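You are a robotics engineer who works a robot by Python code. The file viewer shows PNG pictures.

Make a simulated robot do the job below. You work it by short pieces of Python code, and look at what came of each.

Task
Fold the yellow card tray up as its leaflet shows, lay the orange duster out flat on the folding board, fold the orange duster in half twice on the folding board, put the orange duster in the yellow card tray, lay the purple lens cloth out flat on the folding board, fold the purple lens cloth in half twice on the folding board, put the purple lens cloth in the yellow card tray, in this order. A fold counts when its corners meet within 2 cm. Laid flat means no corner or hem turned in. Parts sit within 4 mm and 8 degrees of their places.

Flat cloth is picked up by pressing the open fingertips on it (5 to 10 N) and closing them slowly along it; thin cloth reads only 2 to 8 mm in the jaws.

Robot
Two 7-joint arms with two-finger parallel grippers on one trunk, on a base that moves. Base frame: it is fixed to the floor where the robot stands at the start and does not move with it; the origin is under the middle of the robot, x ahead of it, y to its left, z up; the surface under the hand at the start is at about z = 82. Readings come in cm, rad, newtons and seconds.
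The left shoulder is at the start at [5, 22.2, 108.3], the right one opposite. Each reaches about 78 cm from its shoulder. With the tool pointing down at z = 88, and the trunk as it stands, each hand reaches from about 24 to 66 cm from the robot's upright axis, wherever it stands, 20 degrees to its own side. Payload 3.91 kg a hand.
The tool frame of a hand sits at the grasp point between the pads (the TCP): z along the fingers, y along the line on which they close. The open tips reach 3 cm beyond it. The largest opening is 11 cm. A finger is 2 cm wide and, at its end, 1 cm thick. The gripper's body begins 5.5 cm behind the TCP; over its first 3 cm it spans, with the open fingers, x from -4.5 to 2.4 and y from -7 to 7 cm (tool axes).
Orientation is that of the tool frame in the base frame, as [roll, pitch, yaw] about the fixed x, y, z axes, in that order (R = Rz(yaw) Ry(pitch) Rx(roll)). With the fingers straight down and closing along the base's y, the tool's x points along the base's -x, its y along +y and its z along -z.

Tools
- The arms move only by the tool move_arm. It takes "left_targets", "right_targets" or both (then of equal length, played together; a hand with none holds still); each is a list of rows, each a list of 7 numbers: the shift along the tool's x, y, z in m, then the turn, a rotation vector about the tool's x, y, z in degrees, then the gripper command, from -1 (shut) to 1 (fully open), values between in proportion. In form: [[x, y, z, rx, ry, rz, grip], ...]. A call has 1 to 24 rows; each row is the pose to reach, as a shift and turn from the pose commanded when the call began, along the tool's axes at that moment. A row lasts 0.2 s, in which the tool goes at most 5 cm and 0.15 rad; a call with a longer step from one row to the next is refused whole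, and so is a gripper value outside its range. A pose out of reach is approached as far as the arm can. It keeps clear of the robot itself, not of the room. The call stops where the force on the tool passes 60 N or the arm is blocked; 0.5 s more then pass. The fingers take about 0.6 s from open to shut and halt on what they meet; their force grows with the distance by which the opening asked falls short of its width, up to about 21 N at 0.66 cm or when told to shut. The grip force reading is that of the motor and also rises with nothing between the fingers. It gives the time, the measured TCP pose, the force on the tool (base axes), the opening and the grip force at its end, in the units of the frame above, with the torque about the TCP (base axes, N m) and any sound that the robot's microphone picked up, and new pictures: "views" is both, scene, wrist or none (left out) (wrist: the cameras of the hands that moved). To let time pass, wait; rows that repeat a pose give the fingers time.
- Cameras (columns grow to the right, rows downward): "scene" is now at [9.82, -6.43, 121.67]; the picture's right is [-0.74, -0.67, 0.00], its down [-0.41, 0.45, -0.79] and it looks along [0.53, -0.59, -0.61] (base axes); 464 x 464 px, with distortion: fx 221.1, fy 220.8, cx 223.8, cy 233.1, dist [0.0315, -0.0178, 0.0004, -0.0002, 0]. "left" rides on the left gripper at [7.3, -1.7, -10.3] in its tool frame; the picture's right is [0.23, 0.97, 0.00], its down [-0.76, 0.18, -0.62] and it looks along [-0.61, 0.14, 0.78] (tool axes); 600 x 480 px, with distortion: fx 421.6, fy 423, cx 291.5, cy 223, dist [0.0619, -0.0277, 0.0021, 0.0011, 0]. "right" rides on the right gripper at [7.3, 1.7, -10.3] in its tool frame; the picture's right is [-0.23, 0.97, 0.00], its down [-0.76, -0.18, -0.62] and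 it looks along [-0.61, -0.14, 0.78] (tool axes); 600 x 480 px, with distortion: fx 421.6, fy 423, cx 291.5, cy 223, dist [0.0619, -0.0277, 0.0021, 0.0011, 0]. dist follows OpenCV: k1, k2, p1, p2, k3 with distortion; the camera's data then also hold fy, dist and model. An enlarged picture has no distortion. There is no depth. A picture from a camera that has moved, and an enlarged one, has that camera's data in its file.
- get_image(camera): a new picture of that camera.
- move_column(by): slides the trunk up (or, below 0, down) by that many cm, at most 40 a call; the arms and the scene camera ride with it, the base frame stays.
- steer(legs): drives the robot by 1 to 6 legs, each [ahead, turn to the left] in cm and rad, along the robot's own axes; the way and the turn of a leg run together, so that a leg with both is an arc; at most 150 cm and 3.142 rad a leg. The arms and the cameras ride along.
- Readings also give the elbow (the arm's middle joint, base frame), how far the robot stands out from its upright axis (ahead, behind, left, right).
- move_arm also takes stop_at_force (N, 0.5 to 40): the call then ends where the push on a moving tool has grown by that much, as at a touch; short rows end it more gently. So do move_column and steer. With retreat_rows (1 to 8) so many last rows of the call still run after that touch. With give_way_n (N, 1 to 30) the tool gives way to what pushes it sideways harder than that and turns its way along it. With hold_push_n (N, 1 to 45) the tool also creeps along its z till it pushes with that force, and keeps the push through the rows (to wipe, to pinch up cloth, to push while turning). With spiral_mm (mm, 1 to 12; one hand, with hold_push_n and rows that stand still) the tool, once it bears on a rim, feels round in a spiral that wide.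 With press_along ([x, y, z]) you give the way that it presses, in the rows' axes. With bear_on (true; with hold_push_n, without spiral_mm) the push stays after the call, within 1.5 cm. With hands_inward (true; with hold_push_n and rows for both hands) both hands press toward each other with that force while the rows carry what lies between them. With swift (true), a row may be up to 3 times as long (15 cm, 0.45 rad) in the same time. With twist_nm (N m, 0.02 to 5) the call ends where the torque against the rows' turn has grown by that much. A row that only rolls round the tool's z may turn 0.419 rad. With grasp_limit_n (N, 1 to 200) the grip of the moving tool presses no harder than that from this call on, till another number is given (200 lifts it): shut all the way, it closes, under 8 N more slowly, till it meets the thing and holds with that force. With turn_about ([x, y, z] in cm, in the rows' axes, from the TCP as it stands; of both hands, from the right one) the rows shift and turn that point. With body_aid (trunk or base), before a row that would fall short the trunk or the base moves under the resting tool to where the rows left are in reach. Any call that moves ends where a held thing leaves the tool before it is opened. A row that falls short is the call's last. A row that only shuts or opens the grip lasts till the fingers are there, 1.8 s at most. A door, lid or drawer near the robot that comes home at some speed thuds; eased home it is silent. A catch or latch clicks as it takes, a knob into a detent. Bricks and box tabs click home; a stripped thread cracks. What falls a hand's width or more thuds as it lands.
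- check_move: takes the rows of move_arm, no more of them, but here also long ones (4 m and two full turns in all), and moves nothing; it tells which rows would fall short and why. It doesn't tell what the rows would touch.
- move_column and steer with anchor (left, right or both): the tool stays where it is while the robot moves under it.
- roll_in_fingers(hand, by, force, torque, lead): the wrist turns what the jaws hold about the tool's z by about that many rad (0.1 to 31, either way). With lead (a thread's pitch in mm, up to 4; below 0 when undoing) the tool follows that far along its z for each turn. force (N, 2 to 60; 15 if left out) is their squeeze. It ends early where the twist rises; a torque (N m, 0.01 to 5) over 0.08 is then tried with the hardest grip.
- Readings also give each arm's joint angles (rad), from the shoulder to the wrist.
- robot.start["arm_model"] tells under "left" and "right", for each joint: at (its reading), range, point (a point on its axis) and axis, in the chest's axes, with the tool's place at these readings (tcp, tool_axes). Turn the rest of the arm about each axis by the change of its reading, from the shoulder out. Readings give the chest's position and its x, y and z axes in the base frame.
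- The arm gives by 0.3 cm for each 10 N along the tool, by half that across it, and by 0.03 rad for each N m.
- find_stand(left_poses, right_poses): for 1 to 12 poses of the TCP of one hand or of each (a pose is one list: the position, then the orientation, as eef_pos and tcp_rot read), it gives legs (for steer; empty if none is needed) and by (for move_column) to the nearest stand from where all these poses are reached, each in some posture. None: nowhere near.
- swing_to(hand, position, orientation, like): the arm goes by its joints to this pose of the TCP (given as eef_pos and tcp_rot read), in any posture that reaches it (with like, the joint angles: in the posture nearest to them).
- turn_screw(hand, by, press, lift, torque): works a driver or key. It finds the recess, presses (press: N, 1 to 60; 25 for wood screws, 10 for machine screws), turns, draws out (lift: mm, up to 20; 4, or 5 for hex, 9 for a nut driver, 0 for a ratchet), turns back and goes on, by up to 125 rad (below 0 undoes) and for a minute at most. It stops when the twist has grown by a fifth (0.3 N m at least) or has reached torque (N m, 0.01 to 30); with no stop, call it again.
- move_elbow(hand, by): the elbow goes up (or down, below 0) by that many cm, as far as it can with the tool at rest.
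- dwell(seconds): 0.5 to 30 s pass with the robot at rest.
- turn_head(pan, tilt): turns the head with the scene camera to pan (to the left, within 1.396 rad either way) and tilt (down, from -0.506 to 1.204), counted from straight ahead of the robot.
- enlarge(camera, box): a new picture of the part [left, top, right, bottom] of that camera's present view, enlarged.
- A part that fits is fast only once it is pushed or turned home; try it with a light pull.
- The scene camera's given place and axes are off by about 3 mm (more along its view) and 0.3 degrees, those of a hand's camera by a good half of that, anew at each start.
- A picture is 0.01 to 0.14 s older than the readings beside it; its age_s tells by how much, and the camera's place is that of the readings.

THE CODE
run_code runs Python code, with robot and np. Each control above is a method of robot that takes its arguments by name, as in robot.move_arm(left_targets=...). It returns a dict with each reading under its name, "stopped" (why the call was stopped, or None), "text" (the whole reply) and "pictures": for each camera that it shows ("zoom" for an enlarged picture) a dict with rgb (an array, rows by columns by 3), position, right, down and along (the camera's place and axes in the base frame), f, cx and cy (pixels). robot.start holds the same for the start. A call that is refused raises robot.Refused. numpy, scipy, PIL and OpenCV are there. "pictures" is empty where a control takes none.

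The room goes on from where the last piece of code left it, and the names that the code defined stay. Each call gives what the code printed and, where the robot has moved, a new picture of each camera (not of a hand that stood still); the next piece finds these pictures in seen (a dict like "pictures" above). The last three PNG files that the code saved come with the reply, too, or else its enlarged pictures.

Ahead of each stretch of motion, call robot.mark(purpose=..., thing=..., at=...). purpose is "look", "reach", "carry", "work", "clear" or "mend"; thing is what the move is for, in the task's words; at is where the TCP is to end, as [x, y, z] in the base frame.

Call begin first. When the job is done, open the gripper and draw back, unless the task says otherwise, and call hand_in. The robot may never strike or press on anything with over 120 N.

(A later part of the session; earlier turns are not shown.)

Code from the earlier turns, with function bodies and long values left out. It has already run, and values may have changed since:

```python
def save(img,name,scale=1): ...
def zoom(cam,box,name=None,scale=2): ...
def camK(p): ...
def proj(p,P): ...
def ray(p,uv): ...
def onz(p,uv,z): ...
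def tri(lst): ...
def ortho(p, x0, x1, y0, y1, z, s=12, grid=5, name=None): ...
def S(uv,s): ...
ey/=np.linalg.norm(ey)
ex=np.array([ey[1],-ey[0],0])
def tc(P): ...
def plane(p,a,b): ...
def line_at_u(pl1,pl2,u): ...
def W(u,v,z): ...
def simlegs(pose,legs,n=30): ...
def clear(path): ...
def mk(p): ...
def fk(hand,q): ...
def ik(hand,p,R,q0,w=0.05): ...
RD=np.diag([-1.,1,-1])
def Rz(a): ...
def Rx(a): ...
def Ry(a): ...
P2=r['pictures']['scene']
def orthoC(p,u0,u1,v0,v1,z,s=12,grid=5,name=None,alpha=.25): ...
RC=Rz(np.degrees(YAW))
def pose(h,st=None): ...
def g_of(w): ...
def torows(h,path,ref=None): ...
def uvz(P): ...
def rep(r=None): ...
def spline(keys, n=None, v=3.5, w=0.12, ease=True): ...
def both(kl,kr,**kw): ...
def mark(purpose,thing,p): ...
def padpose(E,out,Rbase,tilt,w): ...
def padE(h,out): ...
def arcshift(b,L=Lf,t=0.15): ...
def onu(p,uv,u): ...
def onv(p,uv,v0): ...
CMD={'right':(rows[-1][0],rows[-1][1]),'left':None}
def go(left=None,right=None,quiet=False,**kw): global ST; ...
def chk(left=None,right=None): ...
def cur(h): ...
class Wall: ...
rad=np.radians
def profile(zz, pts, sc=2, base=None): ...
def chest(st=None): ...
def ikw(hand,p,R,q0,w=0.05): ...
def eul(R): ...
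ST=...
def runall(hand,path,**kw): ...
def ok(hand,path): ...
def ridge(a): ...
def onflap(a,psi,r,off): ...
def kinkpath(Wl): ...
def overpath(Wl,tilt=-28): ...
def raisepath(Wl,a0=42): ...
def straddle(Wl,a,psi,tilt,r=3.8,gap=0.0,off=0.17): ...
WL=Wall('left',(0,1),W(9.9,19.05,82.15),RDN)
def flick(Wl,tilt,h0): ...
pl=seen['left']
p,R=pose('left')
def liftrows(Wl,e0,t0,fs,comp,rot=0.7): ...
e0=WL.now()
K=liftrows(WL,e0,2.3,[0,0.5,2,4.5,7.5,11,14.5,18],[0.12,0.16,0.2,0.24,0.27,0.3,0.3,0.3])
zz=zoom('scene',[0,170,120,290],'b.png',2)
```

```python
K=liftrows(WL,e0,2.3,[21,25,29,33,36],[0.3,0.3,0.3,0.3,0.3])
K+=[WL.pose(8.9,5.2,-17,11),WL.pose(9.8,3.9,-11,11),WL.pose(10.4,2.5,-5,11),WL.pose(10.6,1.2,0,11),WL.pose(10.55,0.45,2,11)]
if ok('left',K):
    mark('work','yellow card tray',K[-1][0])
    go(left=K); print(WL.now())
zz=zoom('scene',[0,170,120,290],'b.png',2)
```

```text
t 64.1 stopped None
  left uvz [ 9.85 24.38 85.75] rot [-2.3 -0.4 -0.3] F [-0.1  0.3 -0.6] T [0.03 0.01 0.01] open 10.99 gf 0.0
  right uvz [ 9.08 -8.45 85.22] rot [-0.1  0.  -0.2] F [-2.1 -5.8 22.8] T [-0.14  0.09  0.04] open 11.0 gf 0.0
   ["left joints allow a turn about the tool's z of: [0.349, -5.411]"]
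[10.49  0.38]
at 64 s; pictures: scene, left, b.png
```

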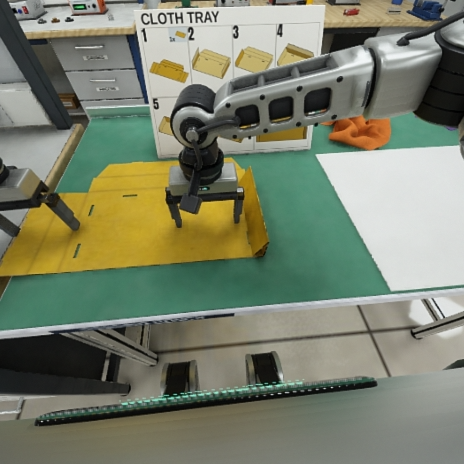

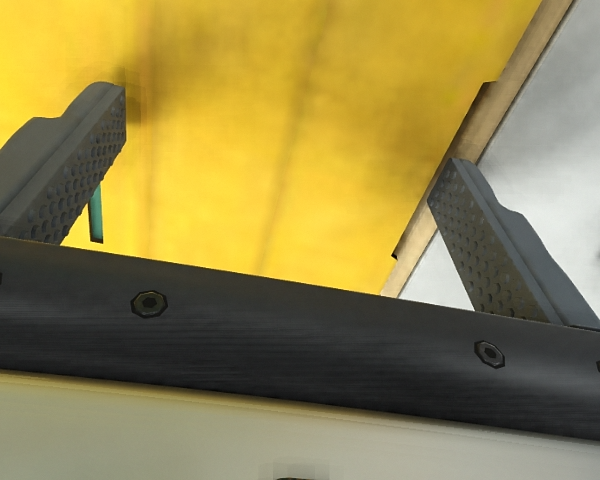

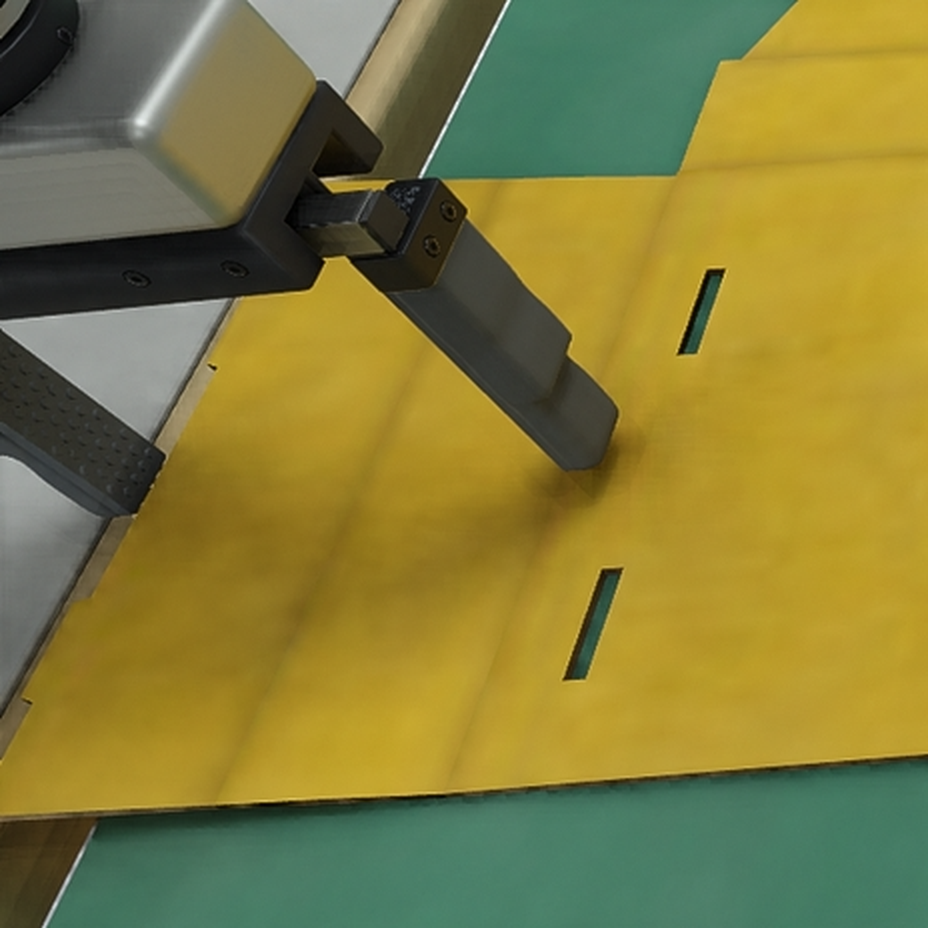

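```python
profile(zz,[(925,756),(445,793),(213,806),(0,817)])
A=[WL.pose(10.45,0.05,2.6,11),WL.pose(10.25,-0.03,2.6,11)]
for f,ov in [(3.5,0.65),(5,0.65),(9,0.65),(14,0.65),(20,0.65),(26,0.65),(32,0.65),(38,0.68),(44,0.75),(50,0.9),(56,1.2),(62,1.6)]:
    A.append(WL.pose(9.92*np.cos(rad(f)),9.92*np.sin(rad(f))-ov,2.6,11))
if ok('left',A):
    mark('work','yellow card tray',A[-1][0])
    go(left=A); print(WL.now())
zz=zoom('scene',[0,150,140,290],'b.png',2)
```

```text
c1 [ 0.1  18.66 82.3 ] pts [[0.0, -0.0], [5.08, 0.23], [9.6, 0.49]] abs ang [2.6 3.2] len [5.08 4.54]
t 67.4 stopped None
  left uvz [ 9.89 18.56 92.71] rot [-2.5  0.2 -0.3] F [0.  3.5 1.5] T [ 0.19  0.   -0.02] open 10.99 gf 0.1
  right uvz [ 9.07 -8.44 85.22] rot [-0.1 -0.1 -0.2] F [-1.9 -4.7 24.5] T [-0.1   0.1  -0.02] open 11.0 gf 0.1
   ["left joints allow a turn about the tool's z of: [0.524, -5.236]"]
[4.65 7.32]
at 67 s; pictures: scene, left, b.png
```

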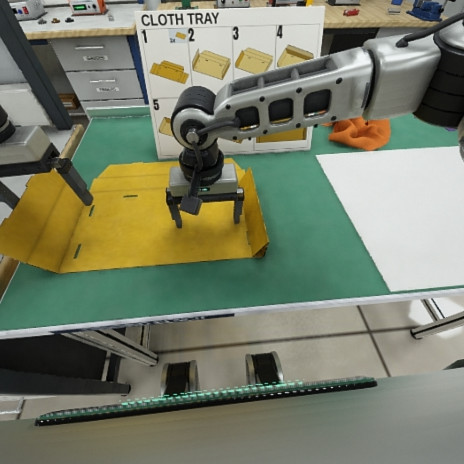

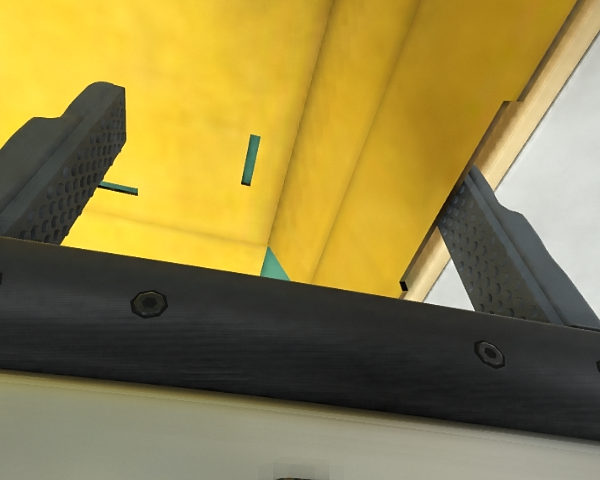

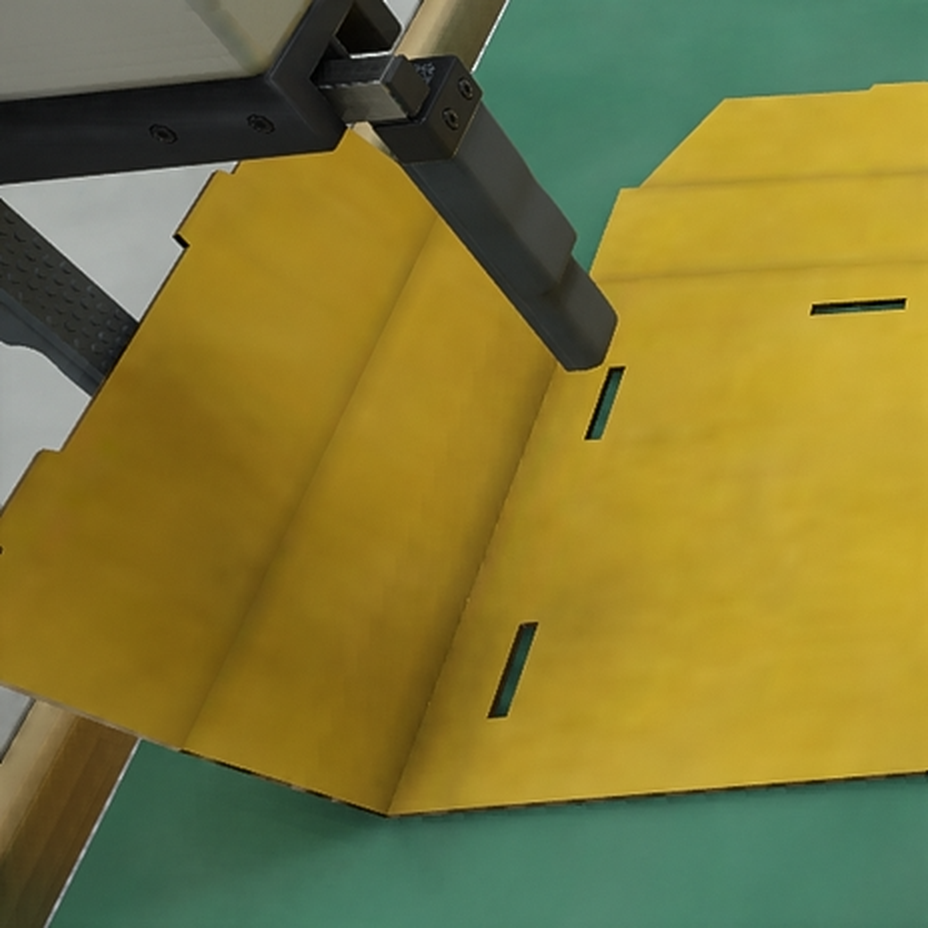

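```python
def inner(Wl,a,psi,tilt,w,r=3.9,off=0.17):
    Eo=onflap(a,psi,r,off)+w*np.array([np.cos(rad(tilt)),-np.sin(rad(tilt))]); return Wl.pose(Eo[0],Eo[1],tilt,w)
def overpath2(Wl):
    K=[Wl.pose(*onflap(37,122,2.2,0.3),-31,1.3),Wl.pose(*onflap(40,126,3.3,0.2),-28,2.2)]
    for a,psi,t in [(42,135,-24),(43,147,-19),(43,160,-14),(42,173,-9),(42,185,-5),(41,196,-3)]:
        K.append(Wl.pose(*onflap(a,psi,3.6,0.17),t,2.4))
    return K
def handover(Wl):
    return [Wl.pose(*onflap(41,197,3.55,0.2),-3,1.2),Wl.pose(*onflap(41,196,3.5,0.2),-3,0.45),Wl.pose(*onflap(41,194,3.5,0.2),-4,0.45),inner(Wl,41,187,-8,1.8),inner(Wl,41,184,-9,3.8),inner(Wl,41,186,-6,5.6)]
K=kinkpath(WL)+overpath2(WL); print(len(K))
if ok('left',K):
    mark('work','yellow card tray',K[-1][0])
    go(left=K); print(WL.now())
zz=zoom('scene',[20,170,140,290],'b.png',2)
```

```text
19
t 71.7 stopped None
  left uvz [ 9.85 18.19 88.01] rot [3.8 0.  0.1] F [0.5 3.5 6.1] T [0.27 0.03 0.  ] open 2.45 gf 1.7
  right uvz [ 9.08 -8.44 85.22] rot [-0.1 -0.1 -0.2] F [-2.4 -3.7 24.2] T [-0.07  0.1   0.04] open 11.0 gf 0.1
   ["left joints allow a turn about the tool's z of: [0.698, -5.236]"]
[0.33 2.95]
at 72 s; pictures: scene, left, b.png
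```

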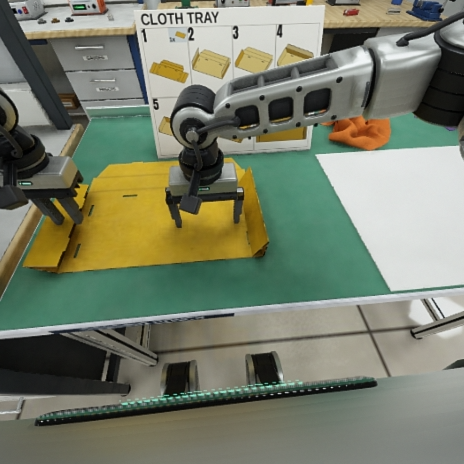

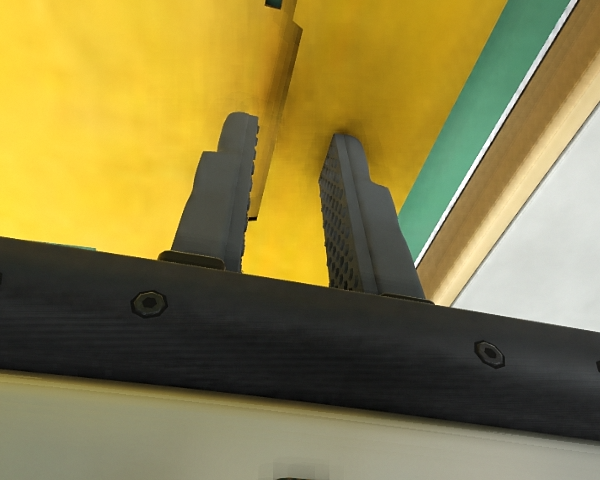

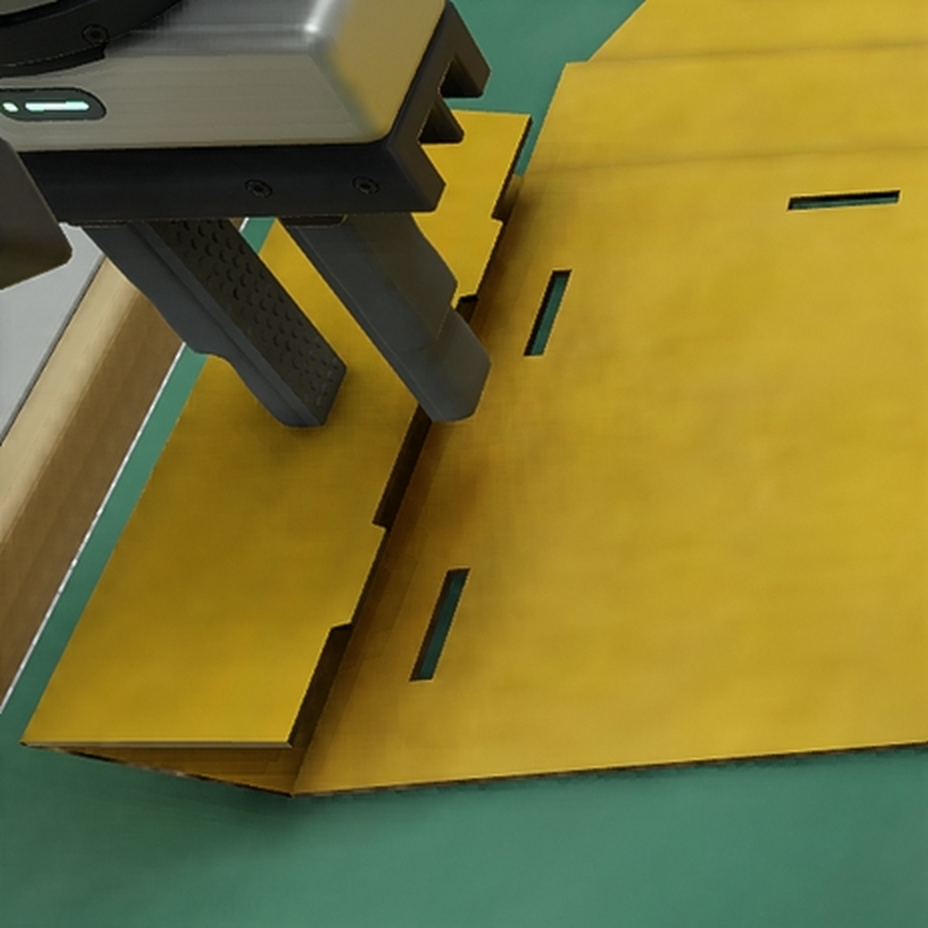

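```python
profile(zz,[(925,741),(293,794),(21,741),(291,742)])
K=handover(WL)
if ok('left',K):
    mark('work','yellow card tray',K[-1][0])
    go(left=K); print(WL.now())
zz=zoom('scene',[20,170,140,290],'b.png',2)
```

```text
c1 [7.000e-02 1.862e+01 8.230e+01] pts [[0.0, 0.0], [3.77, 3.37], [-1.34, 2.39]] abs ang [  41.8 -169.1] len [5.05 5.2 ]
t 74.1 stopped None
  left uvz [ 9.88 21.63 88.53] rot [ 5.6 -0.1 -0.1] F [ 0.9 -0.1  0.6] T [0.01 0.01 0.  ] open 5.65 gf 0.1
  right uvz [ 9.08 -8.44 85.22] rot [-0.1 -0.1 -0.2] F [-2.6 -4.7 23.9] T [-0.12  0.14 -0.01] open 11.0 gf 0.0
   ["left joints allow a turn about the tool's z of: [0.524, -5.236]"]
[5.47 3.67]
at 74 s; pictures: scene, left, b.png
```

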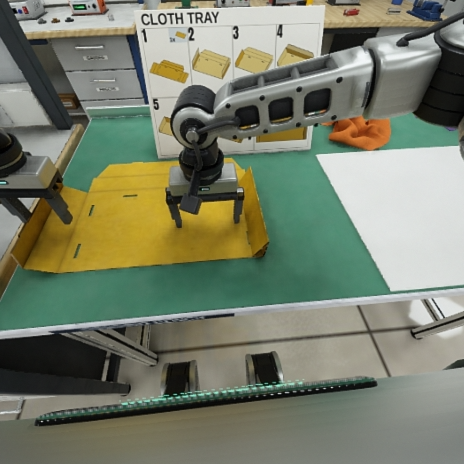

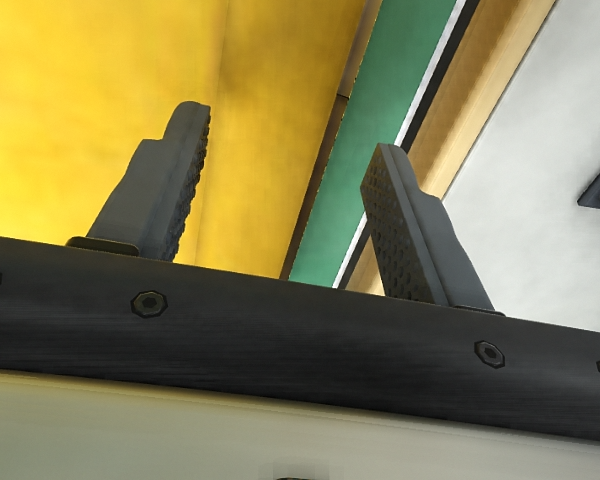

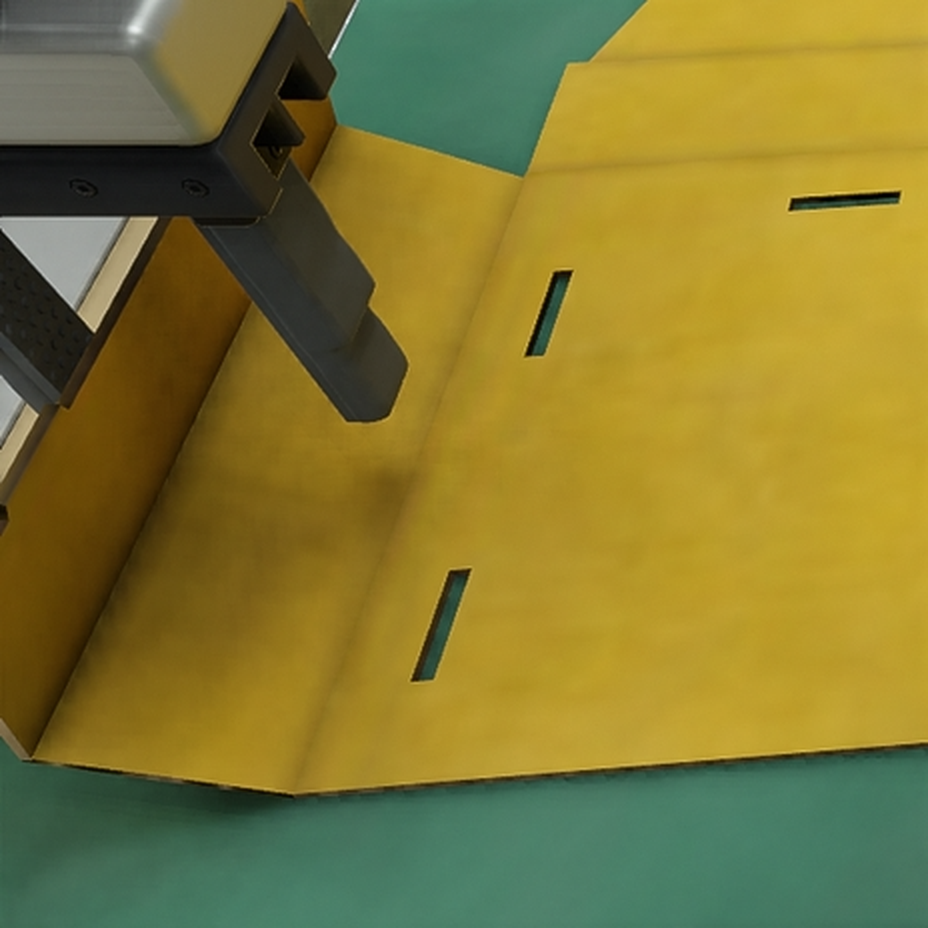

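```python
profile(zz,[(925,743),(293,794),(33,759),(0,716)])
def raise2(Wl,a0):
    K=[Wl.pose(5.35,2.4,-3,7.5),Wl.pose(5.0,1.2,0,9.3)]
    for a in [a0+1,a0+8,a0+16,a0+25,a0+35,a0+45,82]:
        rr=ridge(a); K.append(Wl.pose(rr[0]+0.08,min(rr[1]-1.4,2.7),0 if a<65 else 3,9.5-(a-a0)/(92-a0)*2))
    return K
K=raise2(WL,28)+[WL.pose(0.0,3.2,8,7.3),WL.pose(-0.45,3.8,13,7.2),WL.pose(-0.78,4.15,19,7.0)]
if ok('left',K):
    mark('mend','yellow card tray',K[-1][0])
    go(left=K); print(WL.now())
zz=zoom('scene',[20,170,140,290],'b.png',2)
```

```text
c1 [ 0.09 18.66 82.3 ] pts [[0.0, -0.0], [4.1, 2.55], [3.46, 4.44]] abs ang [ 31.8 108.7] len [4.82 2.  ]
t 77.0 stopped None
  left uvz [ 9.78 16.26 90.25] rot [-19.3   0.1  -0. ] F [-0.   3.3 -1.3] T [ 0.13  0.01 -0.03] open 7.09 gf 2.2
  right uvz [ 9.08 -8.43 85.22] rot [-0.1 -0.1 -0.2] F [-2.5 -4.  24.7] T [-0.12  0.13  0.03] open 10.99 gf 0.0
   ["left joints allow a turn about the tool's z of: [0.524, -5.585]"]
[-0.65  4.1 ]
at 77 s; pictures: scene, left, b.png
```

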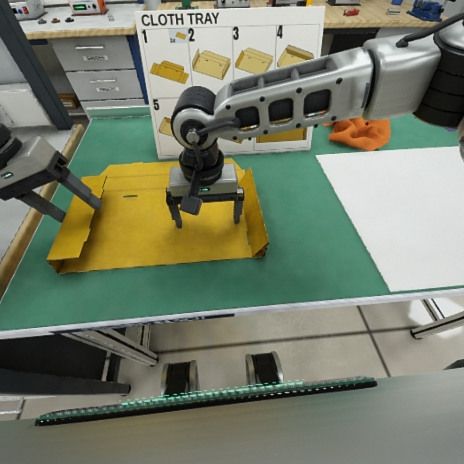

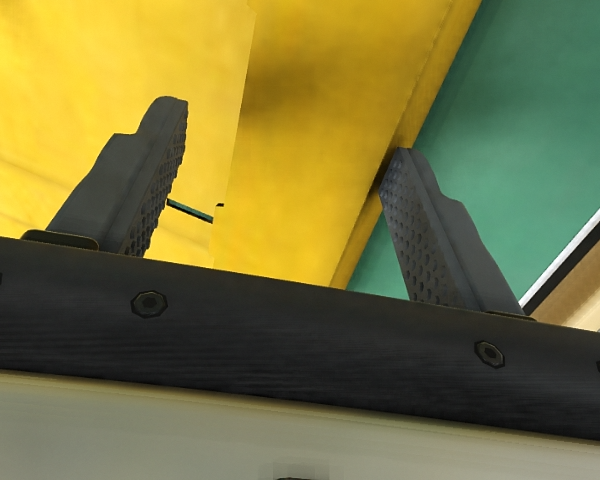

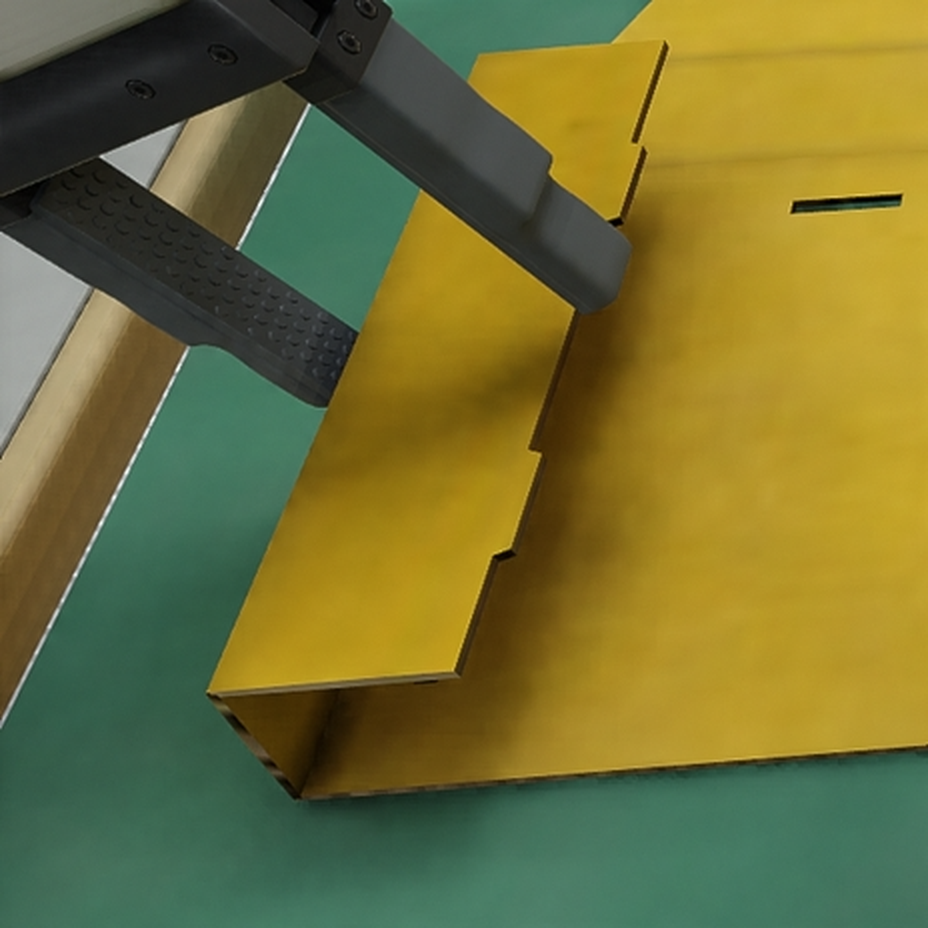

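```python
profile(zz,[(925,746),(299,797),(208,692),(458,673)])
WL.c1=W(9.8,19.2,82.15)
K=[WL.pose(-0.78,4.15,20,5.6),WL.pose(-0.75,4.15,20,4.3)]
for a,psi,t in [(100,188,16),(97,198,13),(93,208,10),(89,218,7),(86,227,4),(83,234,2)]:
    P_,inf=straddle(WL,a,psi,t,r=3.6); K.append(P_); print(a,psi,inf)
K+=[WL.pose(0.72,2.15,0,2.0),WL.pose(0.68,2.08,0,1.65),WL.pose(0.6,2.0,0,1.4),WL.pose(0.45,2.0,0,1.35)]
if ok('left',K):
    mark('work','yellow card tray',K[-1][0])
    go(left=K); print(WL.now())
zz=zoom('scene',[40,230,95,285],'b.png',2)
```

```text
c1 [7.000e-02 1.861e+01 8.230e+01] pts [[0.0, 0.0], [-0.97, 4.91], [-6.13, 4.89]] abs ang [ 101.2 -179.8] len [5.01 5.16]
100 188 (array([-0.45,  3.56]), np.float64(4.19))
97 198 (array([-0.23,  3.24]), np.float64(3.98))
93 208 (array([0.02, 2.95]), np.float64(3.6))
89 218 (array([0.22, 2.66]), np.float64(3.09))
86 227 (array([0.34, 2.41]), np.float64(2.57))
83 234 (array([0.44, 2.2 ]), np.float64(2.07))
t 79.5 stopped None
  left uvz [ 9.85 18.69 87.67] rot [-0.8 -0.1 -0.2] F [-2.1 -1.2 11.8] T [-0.23  0.04 -0.04] open 1.61 gf 7.1
  right uvz [ 9.08 -8.43 85.22] rot [-0.1 -0.2 -0.2] F [ 0.7 -3.7 22.7] T [-0.14  0.06 -0.02] open 10.99 gf 0.0
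   ["left joints allow a turn about the tool's z of: [0.698, -5.236]"]
[0.25 2.51]
at 80 s; pictures: scene, left, b.png
```

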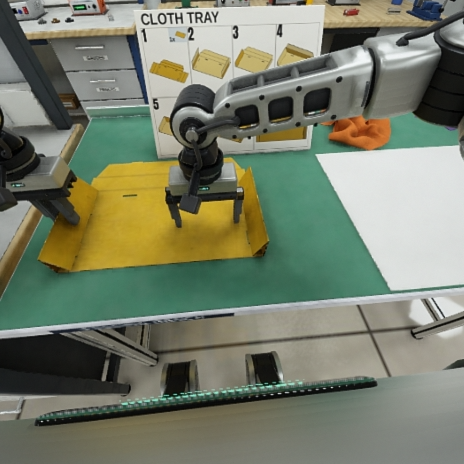

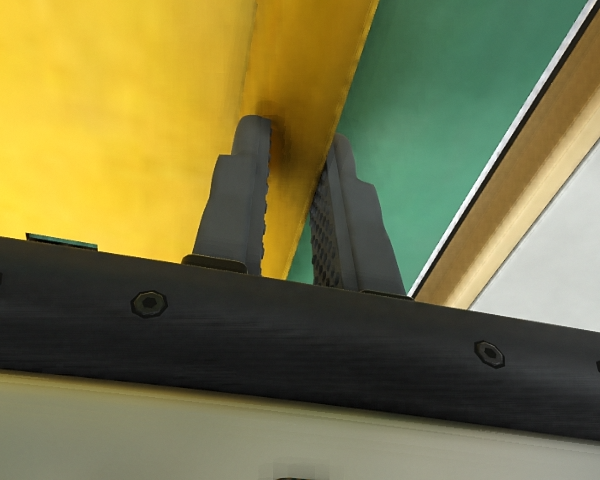

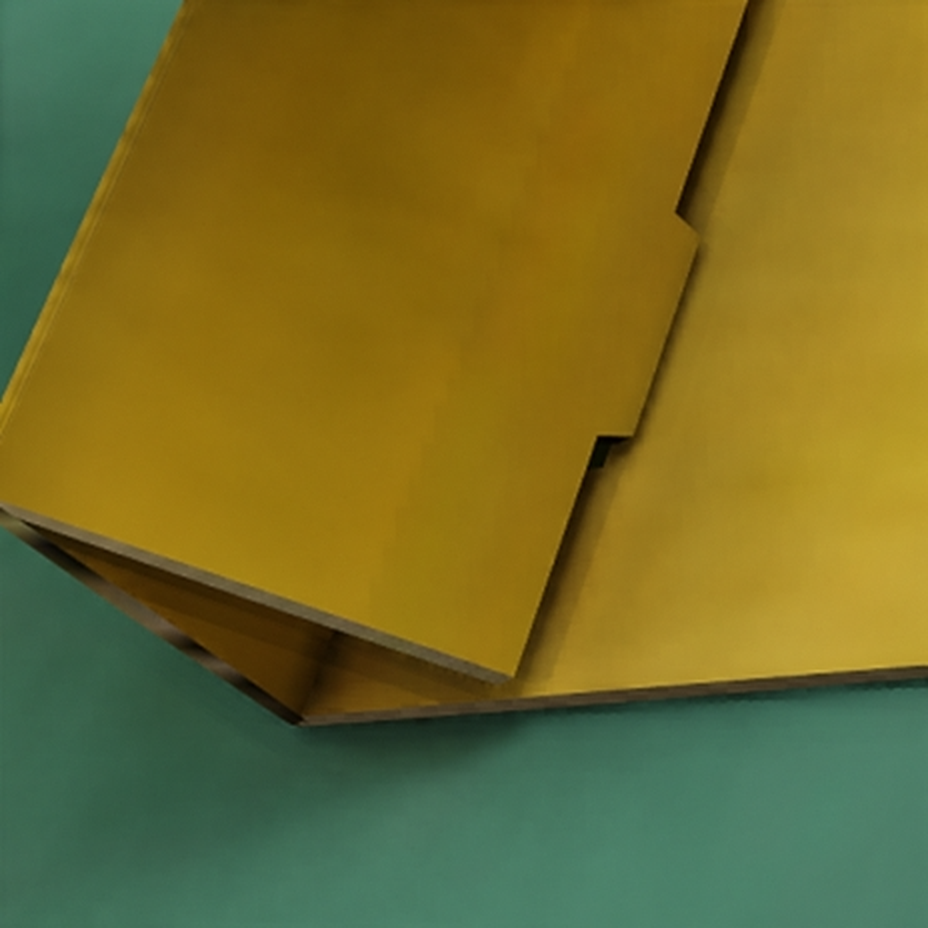

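```python
K=[WL.pose(0.6,2.2,0,1.25),WL.pose(0.75,2.25,0,1.2),WL.pose(0.8,2.2,0,1.2),WL.pose(0.6,2.1,0,1.2)]
mark('work','yellow card tray',K[-1][0])
go(left=K); print(WL.now())
zz=zoom('scene',[35,230,90,285],'b.png',2)
```

```text
t 80.7 stopped None
  left uvz [ 9.76 18.9  87.78] rot [-0.8 -0.1 -0.4] F [ 1.3 -2.4  7.8] T [-0.18 -0.02  0.02] open 1.33 gf 3.9
  right uvz [ 9.08 -8.43 85.22] rot [-0.1 -0.1 -0.2] F [-2.1 -4.  23.8] T [-0.14  0.13  0.02] open 10.99 gf 0.0
   ["left joints allow a turn about the tool's z of: [0.698, -5.236]", 'heard: click, click']
[0.32 2.62]
at 81 s; pictures: scene, b.png
```

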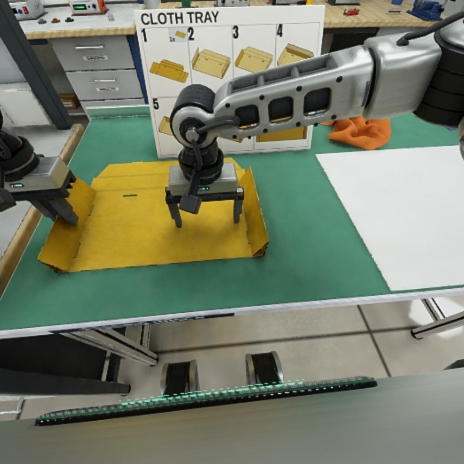

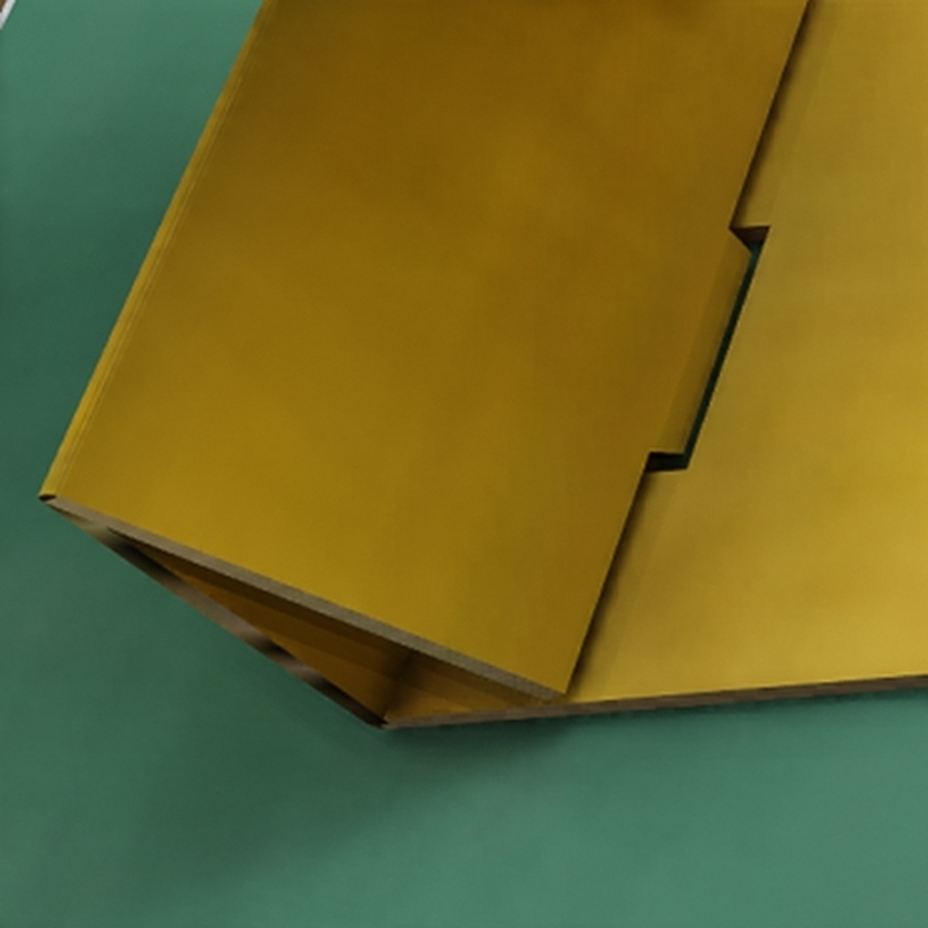

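```python
RB=RC@Rz(90)@RD
WB=Wall('left',(1,0),W(20.85,6.0,82.15),RB)
# leaflet lean
c,v=ray(P2,S((650,10),2)); print('leaflet top right',uvz(onv(P2,S((650,10),2),-39.2)[0]),'bottom',uvz(onz(P2,S((621,298),2),82.2)[0]))
kl=[cur('left'),WL.pose(1.2,3.4,0,3.2),WL.pose(1.6,7.3,0,5.0),(W(17,13,93),RC@Rz(42)@RD,g_of(9)),WB.pose(10.6,4.0,2.6,11),WB.pose(10.9,0.9,2.6,11)]
L=spline(kl,v=2.8,w=0.13); print(len(L))
if ok('left',L):
    mark('reach','yellow card tray',L[-1][0])
    go(left=L); print(WB.now())
```

```text
leaflet top right [ 48.05 -39.2  108.43] bottom [ 32.68 -39.26  82.2 ]
20
t 85.3 stopped None
  left uvz [26.6   5.89 86.37] rot [ 1.6  2.4 89.8] F [0.3 0.5 0.4] T [ 0.03 -0.01  0.  ] open 11.02 gf 0.1
  right uvz [ 9.09 -8.42 85.22] rot [-0.1 -0.1 -0.2] F [-3.1 -3.9 22.8] T [-0.16  0.11 -0.02] open 10.99 gf 0.1
   ["left joints allow a turn about the tool's z of: [1.92, -4.014]"]
[11.12  0.98]
at 85 s; pictures: scene, left
```

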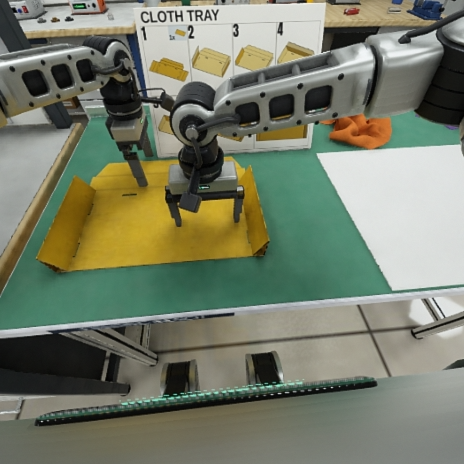

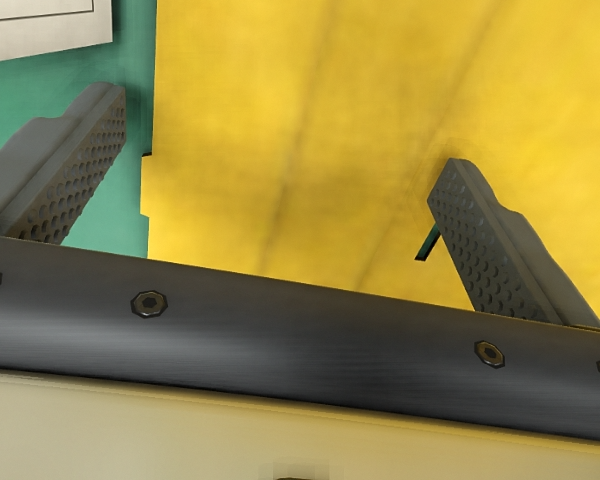

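```python
pl=seen['left']
for q in [(157,2),(153,152),(141,157),(141,212),(148,255),(111,40),(330,10),(265,265),(500,10),(358,290),(415,259),(426,261)]: print(q,tc(onz(pl,q,82.3)[0]))
def tiltof(Wl):
    p,R=pose(Wl.hand); return round(-np.degrees(np.arcsin(R[:,2]@Wl.o)),2), round(np.degrees(np.arcsin(R[:,2]@np.cross([0,0,1.],Wl.o))),2)
print(tiltof(WB))
CMD['left']=None
K=[WB.pose(10.95,0.65,2.5,11),WB.pose(10.85,0.35,2.4,11)]+[WB.pose(10.8,0.15-0.1*i,2.4,11) for i in range(7)]
mark('work','yellow card tray',K[-1][0])
go(left=K,stop_at_force=3); print(WB.now(),tiltof(WB))
p,R=pose('left')
go(left=[(p-ex*d,R,1) for d in [0.2,0.35,0.45,0.55,0.65,0.75,0.85,0.95,1.05,1.15]],stop_at_force=4)
print(WB.now(),tiltof(WB))
z5=zoom('left',[70,50,210,190],'a.png',1.5)
```

```text
(157, 2) [31.37  2.16]
(153, 152) [31.38  7.32]
(141, 157) [31.81  7.63]
(141, 212) [31.78 10.28]
(148, 255) [31.45 12.69]
(111, 40) [32.73  3.57]
(330, 10) [26.21  1.22]
(265, 265) [26.14 12.35]
(500, 10) [21.01  0.12]
(358, 290) [21.23 13.19]
(415, 259) [19.25 10.64]
(426, 261) [18.68 10.66]
(np.float64(2.56), np.float64(-0.45))
t 87.6 stopped stopped in row 9 (left hand): the force on the tool changed by as much as was asked; the commanded pose now lies on the row's line, as far along as the tool got
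  left uvz [26.15  5.98 85.28] rot [ 1.8  1.8 89.9] F [0.5 0.2 0.9] T [-0.    0.02  0.  ] open 11.02 gf 0.0
  right uvz [ 9.09 -8.42 85.22] rot [-0.1 -0.1 -0.2] F [-2.9 -4.4 25.1] T [-0.13  0.13 -0.02] open 10.99 gf 0.1
   ["left joints allow a turn about the tool's z of: [1.92, -4.014]", "stopped in row 9 (left hand): the force on the tool changed by as much as was asked; the commanded pose now lies on the row's line, as far along as the tool got"]
[10.68 -0.09] (np.float64(2.27), np.float64(0.01))
t 88.9 stopped stopped in row 4 (left hand): the force on the tool changed by as much as was asked; the commanded pose now lies on the row's line, as far along as the tool got
  left uvz [25.78  5.99 85.3 ] rot [ 1.8  1.8 89.9] F [1.1 0.7 0.1] T [-0.02 -0.04 -0.01] open 11.02 gf 0.0
  right uvz [ 9.09 -8.42 85.22] rot [-0.1 -0.1 -0.2] F [-3.2 -4.3 24.9] T [-0.14  0.1  -0.01] open 10.99 gf 0.0
   ["left joints allow a turn about the tool's z of: [1.92, -4.014]", "stopped in row 4 (left hand): the force on the tool changed by as much as was asked; the commanded pose now lies on the row's line, as far along as the tool got"]
[10.32 -0.07] (np.float64(2.27), np.float64(0.01))
at 89 s; pictures: scene, left, a.png
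```

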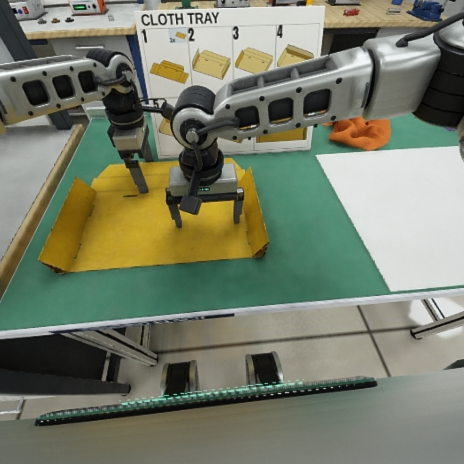

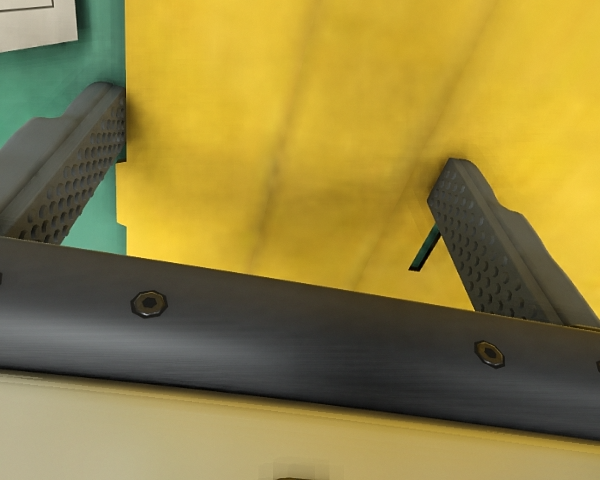

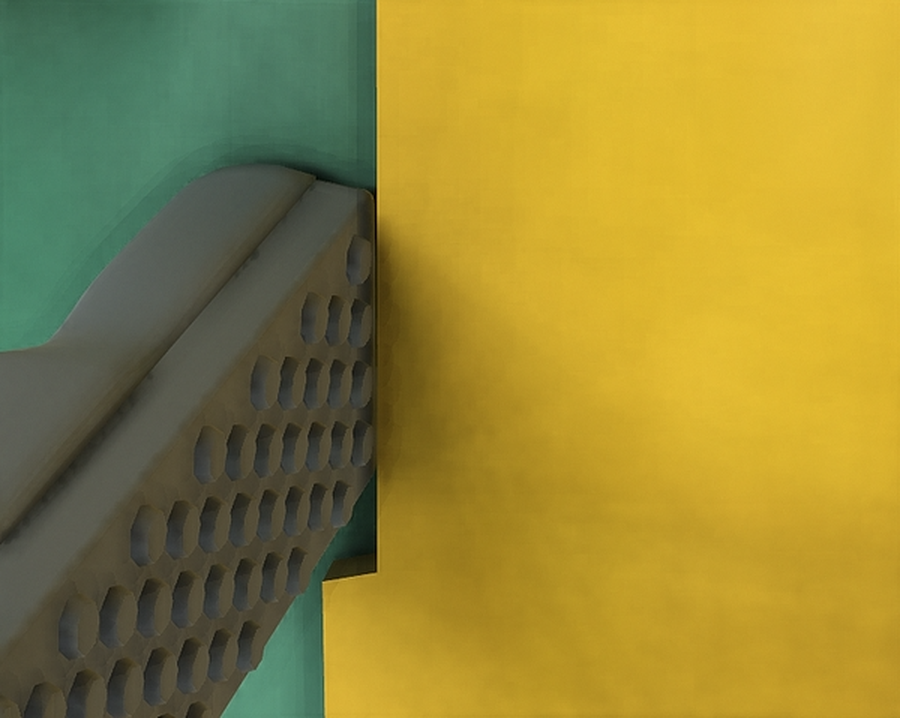

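```python
CMD['left']=None
e0=WB.now()-[0.04,0.03]
K=liftrows(WB,e0,2.2,[0,0.5,2,4.5,7.5,11,14.5,18,21.5,25],[0.14,0.2,0.24,0.28,0.32,0.35,0.36,0.36,0.36,0.36],rot=0.75)
if ok('left',K):
    mark('work','yellow card tray',K[-1][0])
    go(left=K); print(WB.now(),tiltof(WB))
zz=zoom('scene',[70,120,190,240],'b.png',2)
```

```text
t 91.3 stopped None
  left uvz [23.76  5.98 87.61] rot [-12.8 -12.9  89.6] F [-0.1  0.3  0.3] T [ 0.   -0.01 -0.02] open 11.02 gf 0.0
  right uvz [ 9.07 -8.55 85.21] rot [ 0.  -0.1  0.1] F [-3.1 -4.3 24.4] T [-0.21  0.14  0.13] open 10.99 gf 0.1
   ["left joints allow a turn about the tool's z of: [2.269, -3.665]"]
[9.05 4.13] (np.float64(-16.36), np.float64(0.13))
at 91 s; pictures: scene, left, b.png
```

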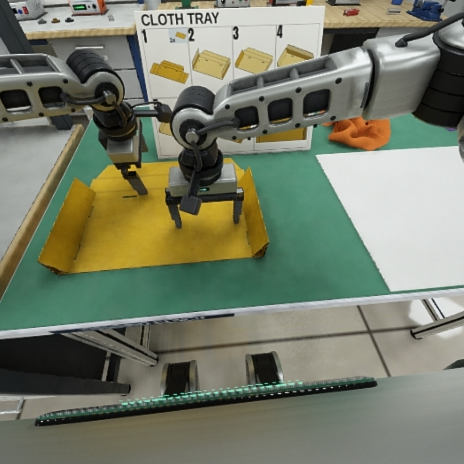

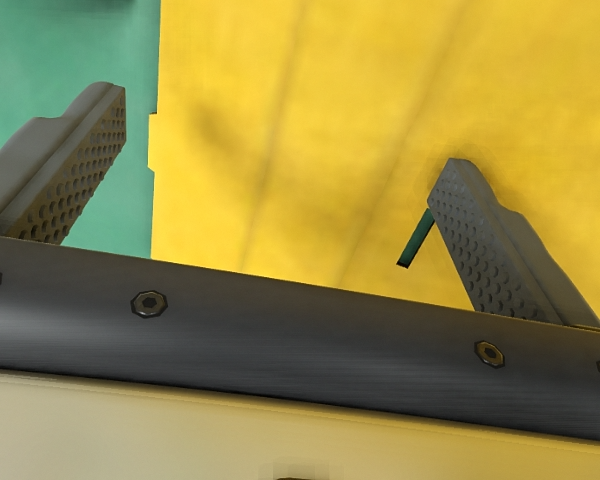

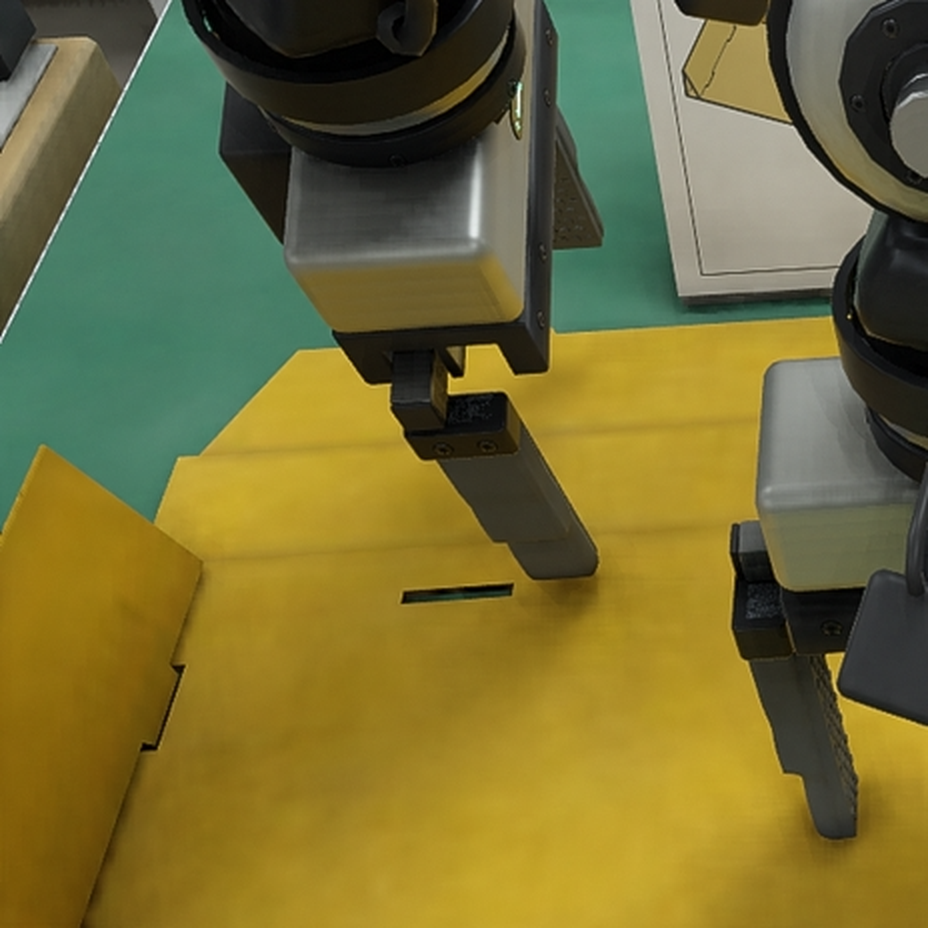

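```python
pl=seen['left']
for q in [(161,2),(158,111),(149,115),(149,166),(152,255),(305,10),(243,268),(468,10),(338,283),(396,264),(407,267)]: print(q,tc(onz(pl,q,82.3)[0]))
sc=seen['scene']
save(np.vstack([orthoC(sc,-4,36,-24,24,82.3,s=14,grid=2),orthoC(P2,-4,36,-24,24,82.3,s=14,grid=2)]),'a.png')
```

```text
(161, 2) [31.16  3.31]
(158, 111) [31.12  7.64]
(149, 115) [31.54  7.98]
(149, 166) [31.47 10.61]
(152, 255) [31.1  16.37]
(305, 10) [25.81  2.  ]
(243, 268) [25.88 14.74]
(468, 10) [20.79  0.58]
(338, 283) [21.  13.3]
(396, 264) [18.94 10.89]
(407, 267) [18.45 10.83]
at 91 s; pictures: a.png
```

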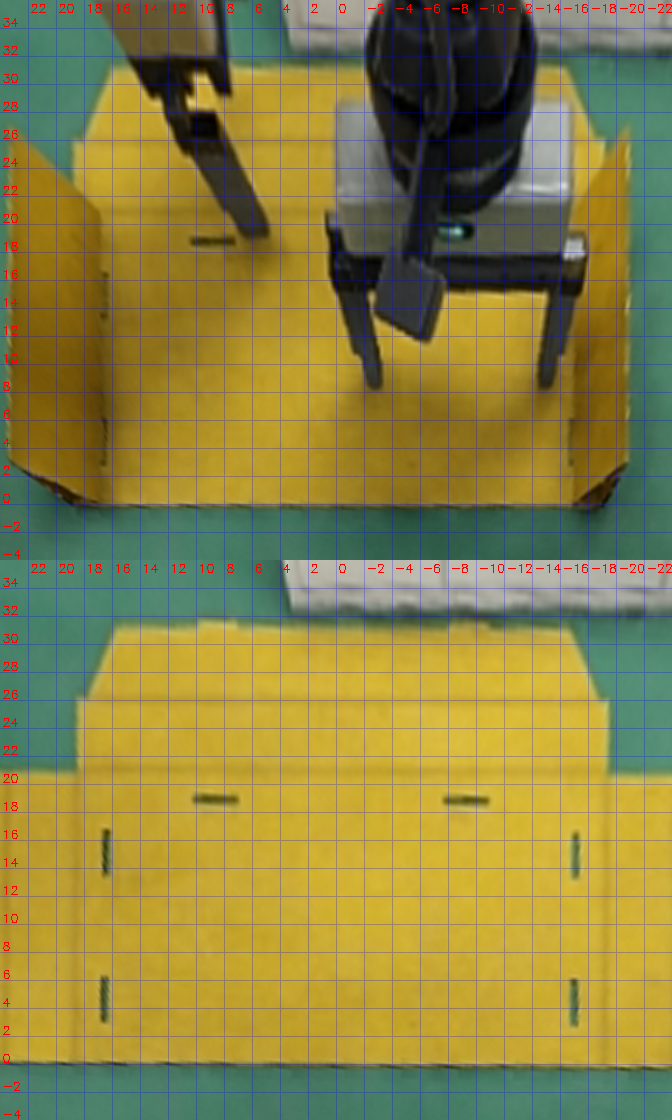

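```python
K=[WB.pose(9.8,3.0,-10,11),WB.pose(10.35,1.7,-3.5,11),WB.pose(10.4,0.8,1.5,11),WB.pose(10.35,0.45,2.3,11)]
mark('mend','yellow card tray',K[-1][0])
go(left=K,quiet=True)
go(left=[WB.pose(10.3,0.2-0.1*i,2.3,11) for i in range(7)],stop_at_force=3,quiet=True); print(WB.now(),tiltof(WB),ST['stopped'])
p,R=pose('left')
pa=[float(x) for x in R.T@(-ex)]; print(pa)
try:
    go(left=[(p-ex*0.15,R,1),(p-ex*0.3,R,1),(p-ex*0.35,R,1),(p-ex*0.35,R,1)],hold_push_n=6,press_along=pa)
    print(WB.now(),tiltof(WB))
except robot.Refused as e: print('refused',e)
```

```text
[10.39 -0.15] (np.float64(2.33), np.float64(0.1)) stopped in row 7 (left hand): the force on the tool changed by as much as was asked; the commanded pose now lies on the row's line, as far along as the tool got
[-0.005756638186040102, 0.9991592081389213, 0.04059233804547956]
t 95.3 stopped None
  left uvz [25.57  6.05 85.37] rot [ 1.6  1.3 90.3] F [ 7.5 -0.1  0.9] T [ 0.01 -0.22 -0.05] open 11.02 gf 0.2
  right uvz [ 9.07 -8.53 85.21] rot [ 0.  -0.1  0.1] F [-3.4 -3.  25.1] T [-0.16  0.14  0.18] open 10.99 gf 0.1
   ["left joints allow a turn about the tool's z of: [1.92, -4.014]"]
[10.13  0.05] (np.float64(1.81), np.float64(0.16))
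at 95 s; pictures: scene, left
```

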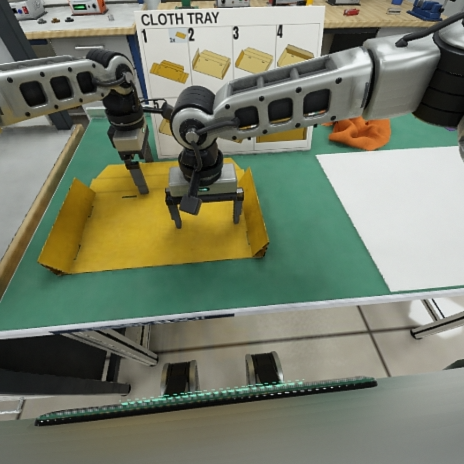

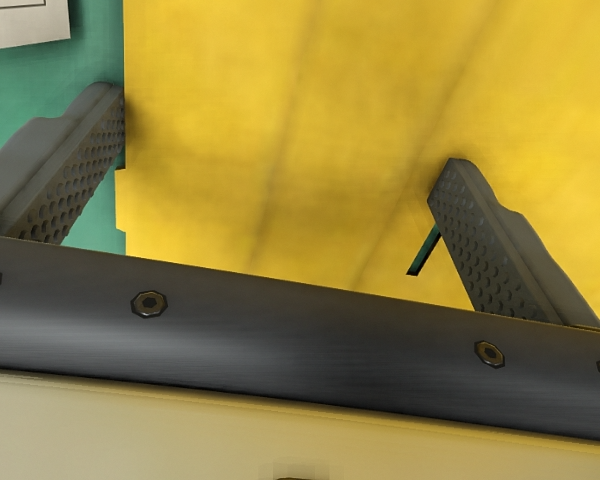

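```python
z5b=zoom('left',[70,50,210,190],'a.png',1.5)
```

```text
at 95 s; pictures: a.png
```

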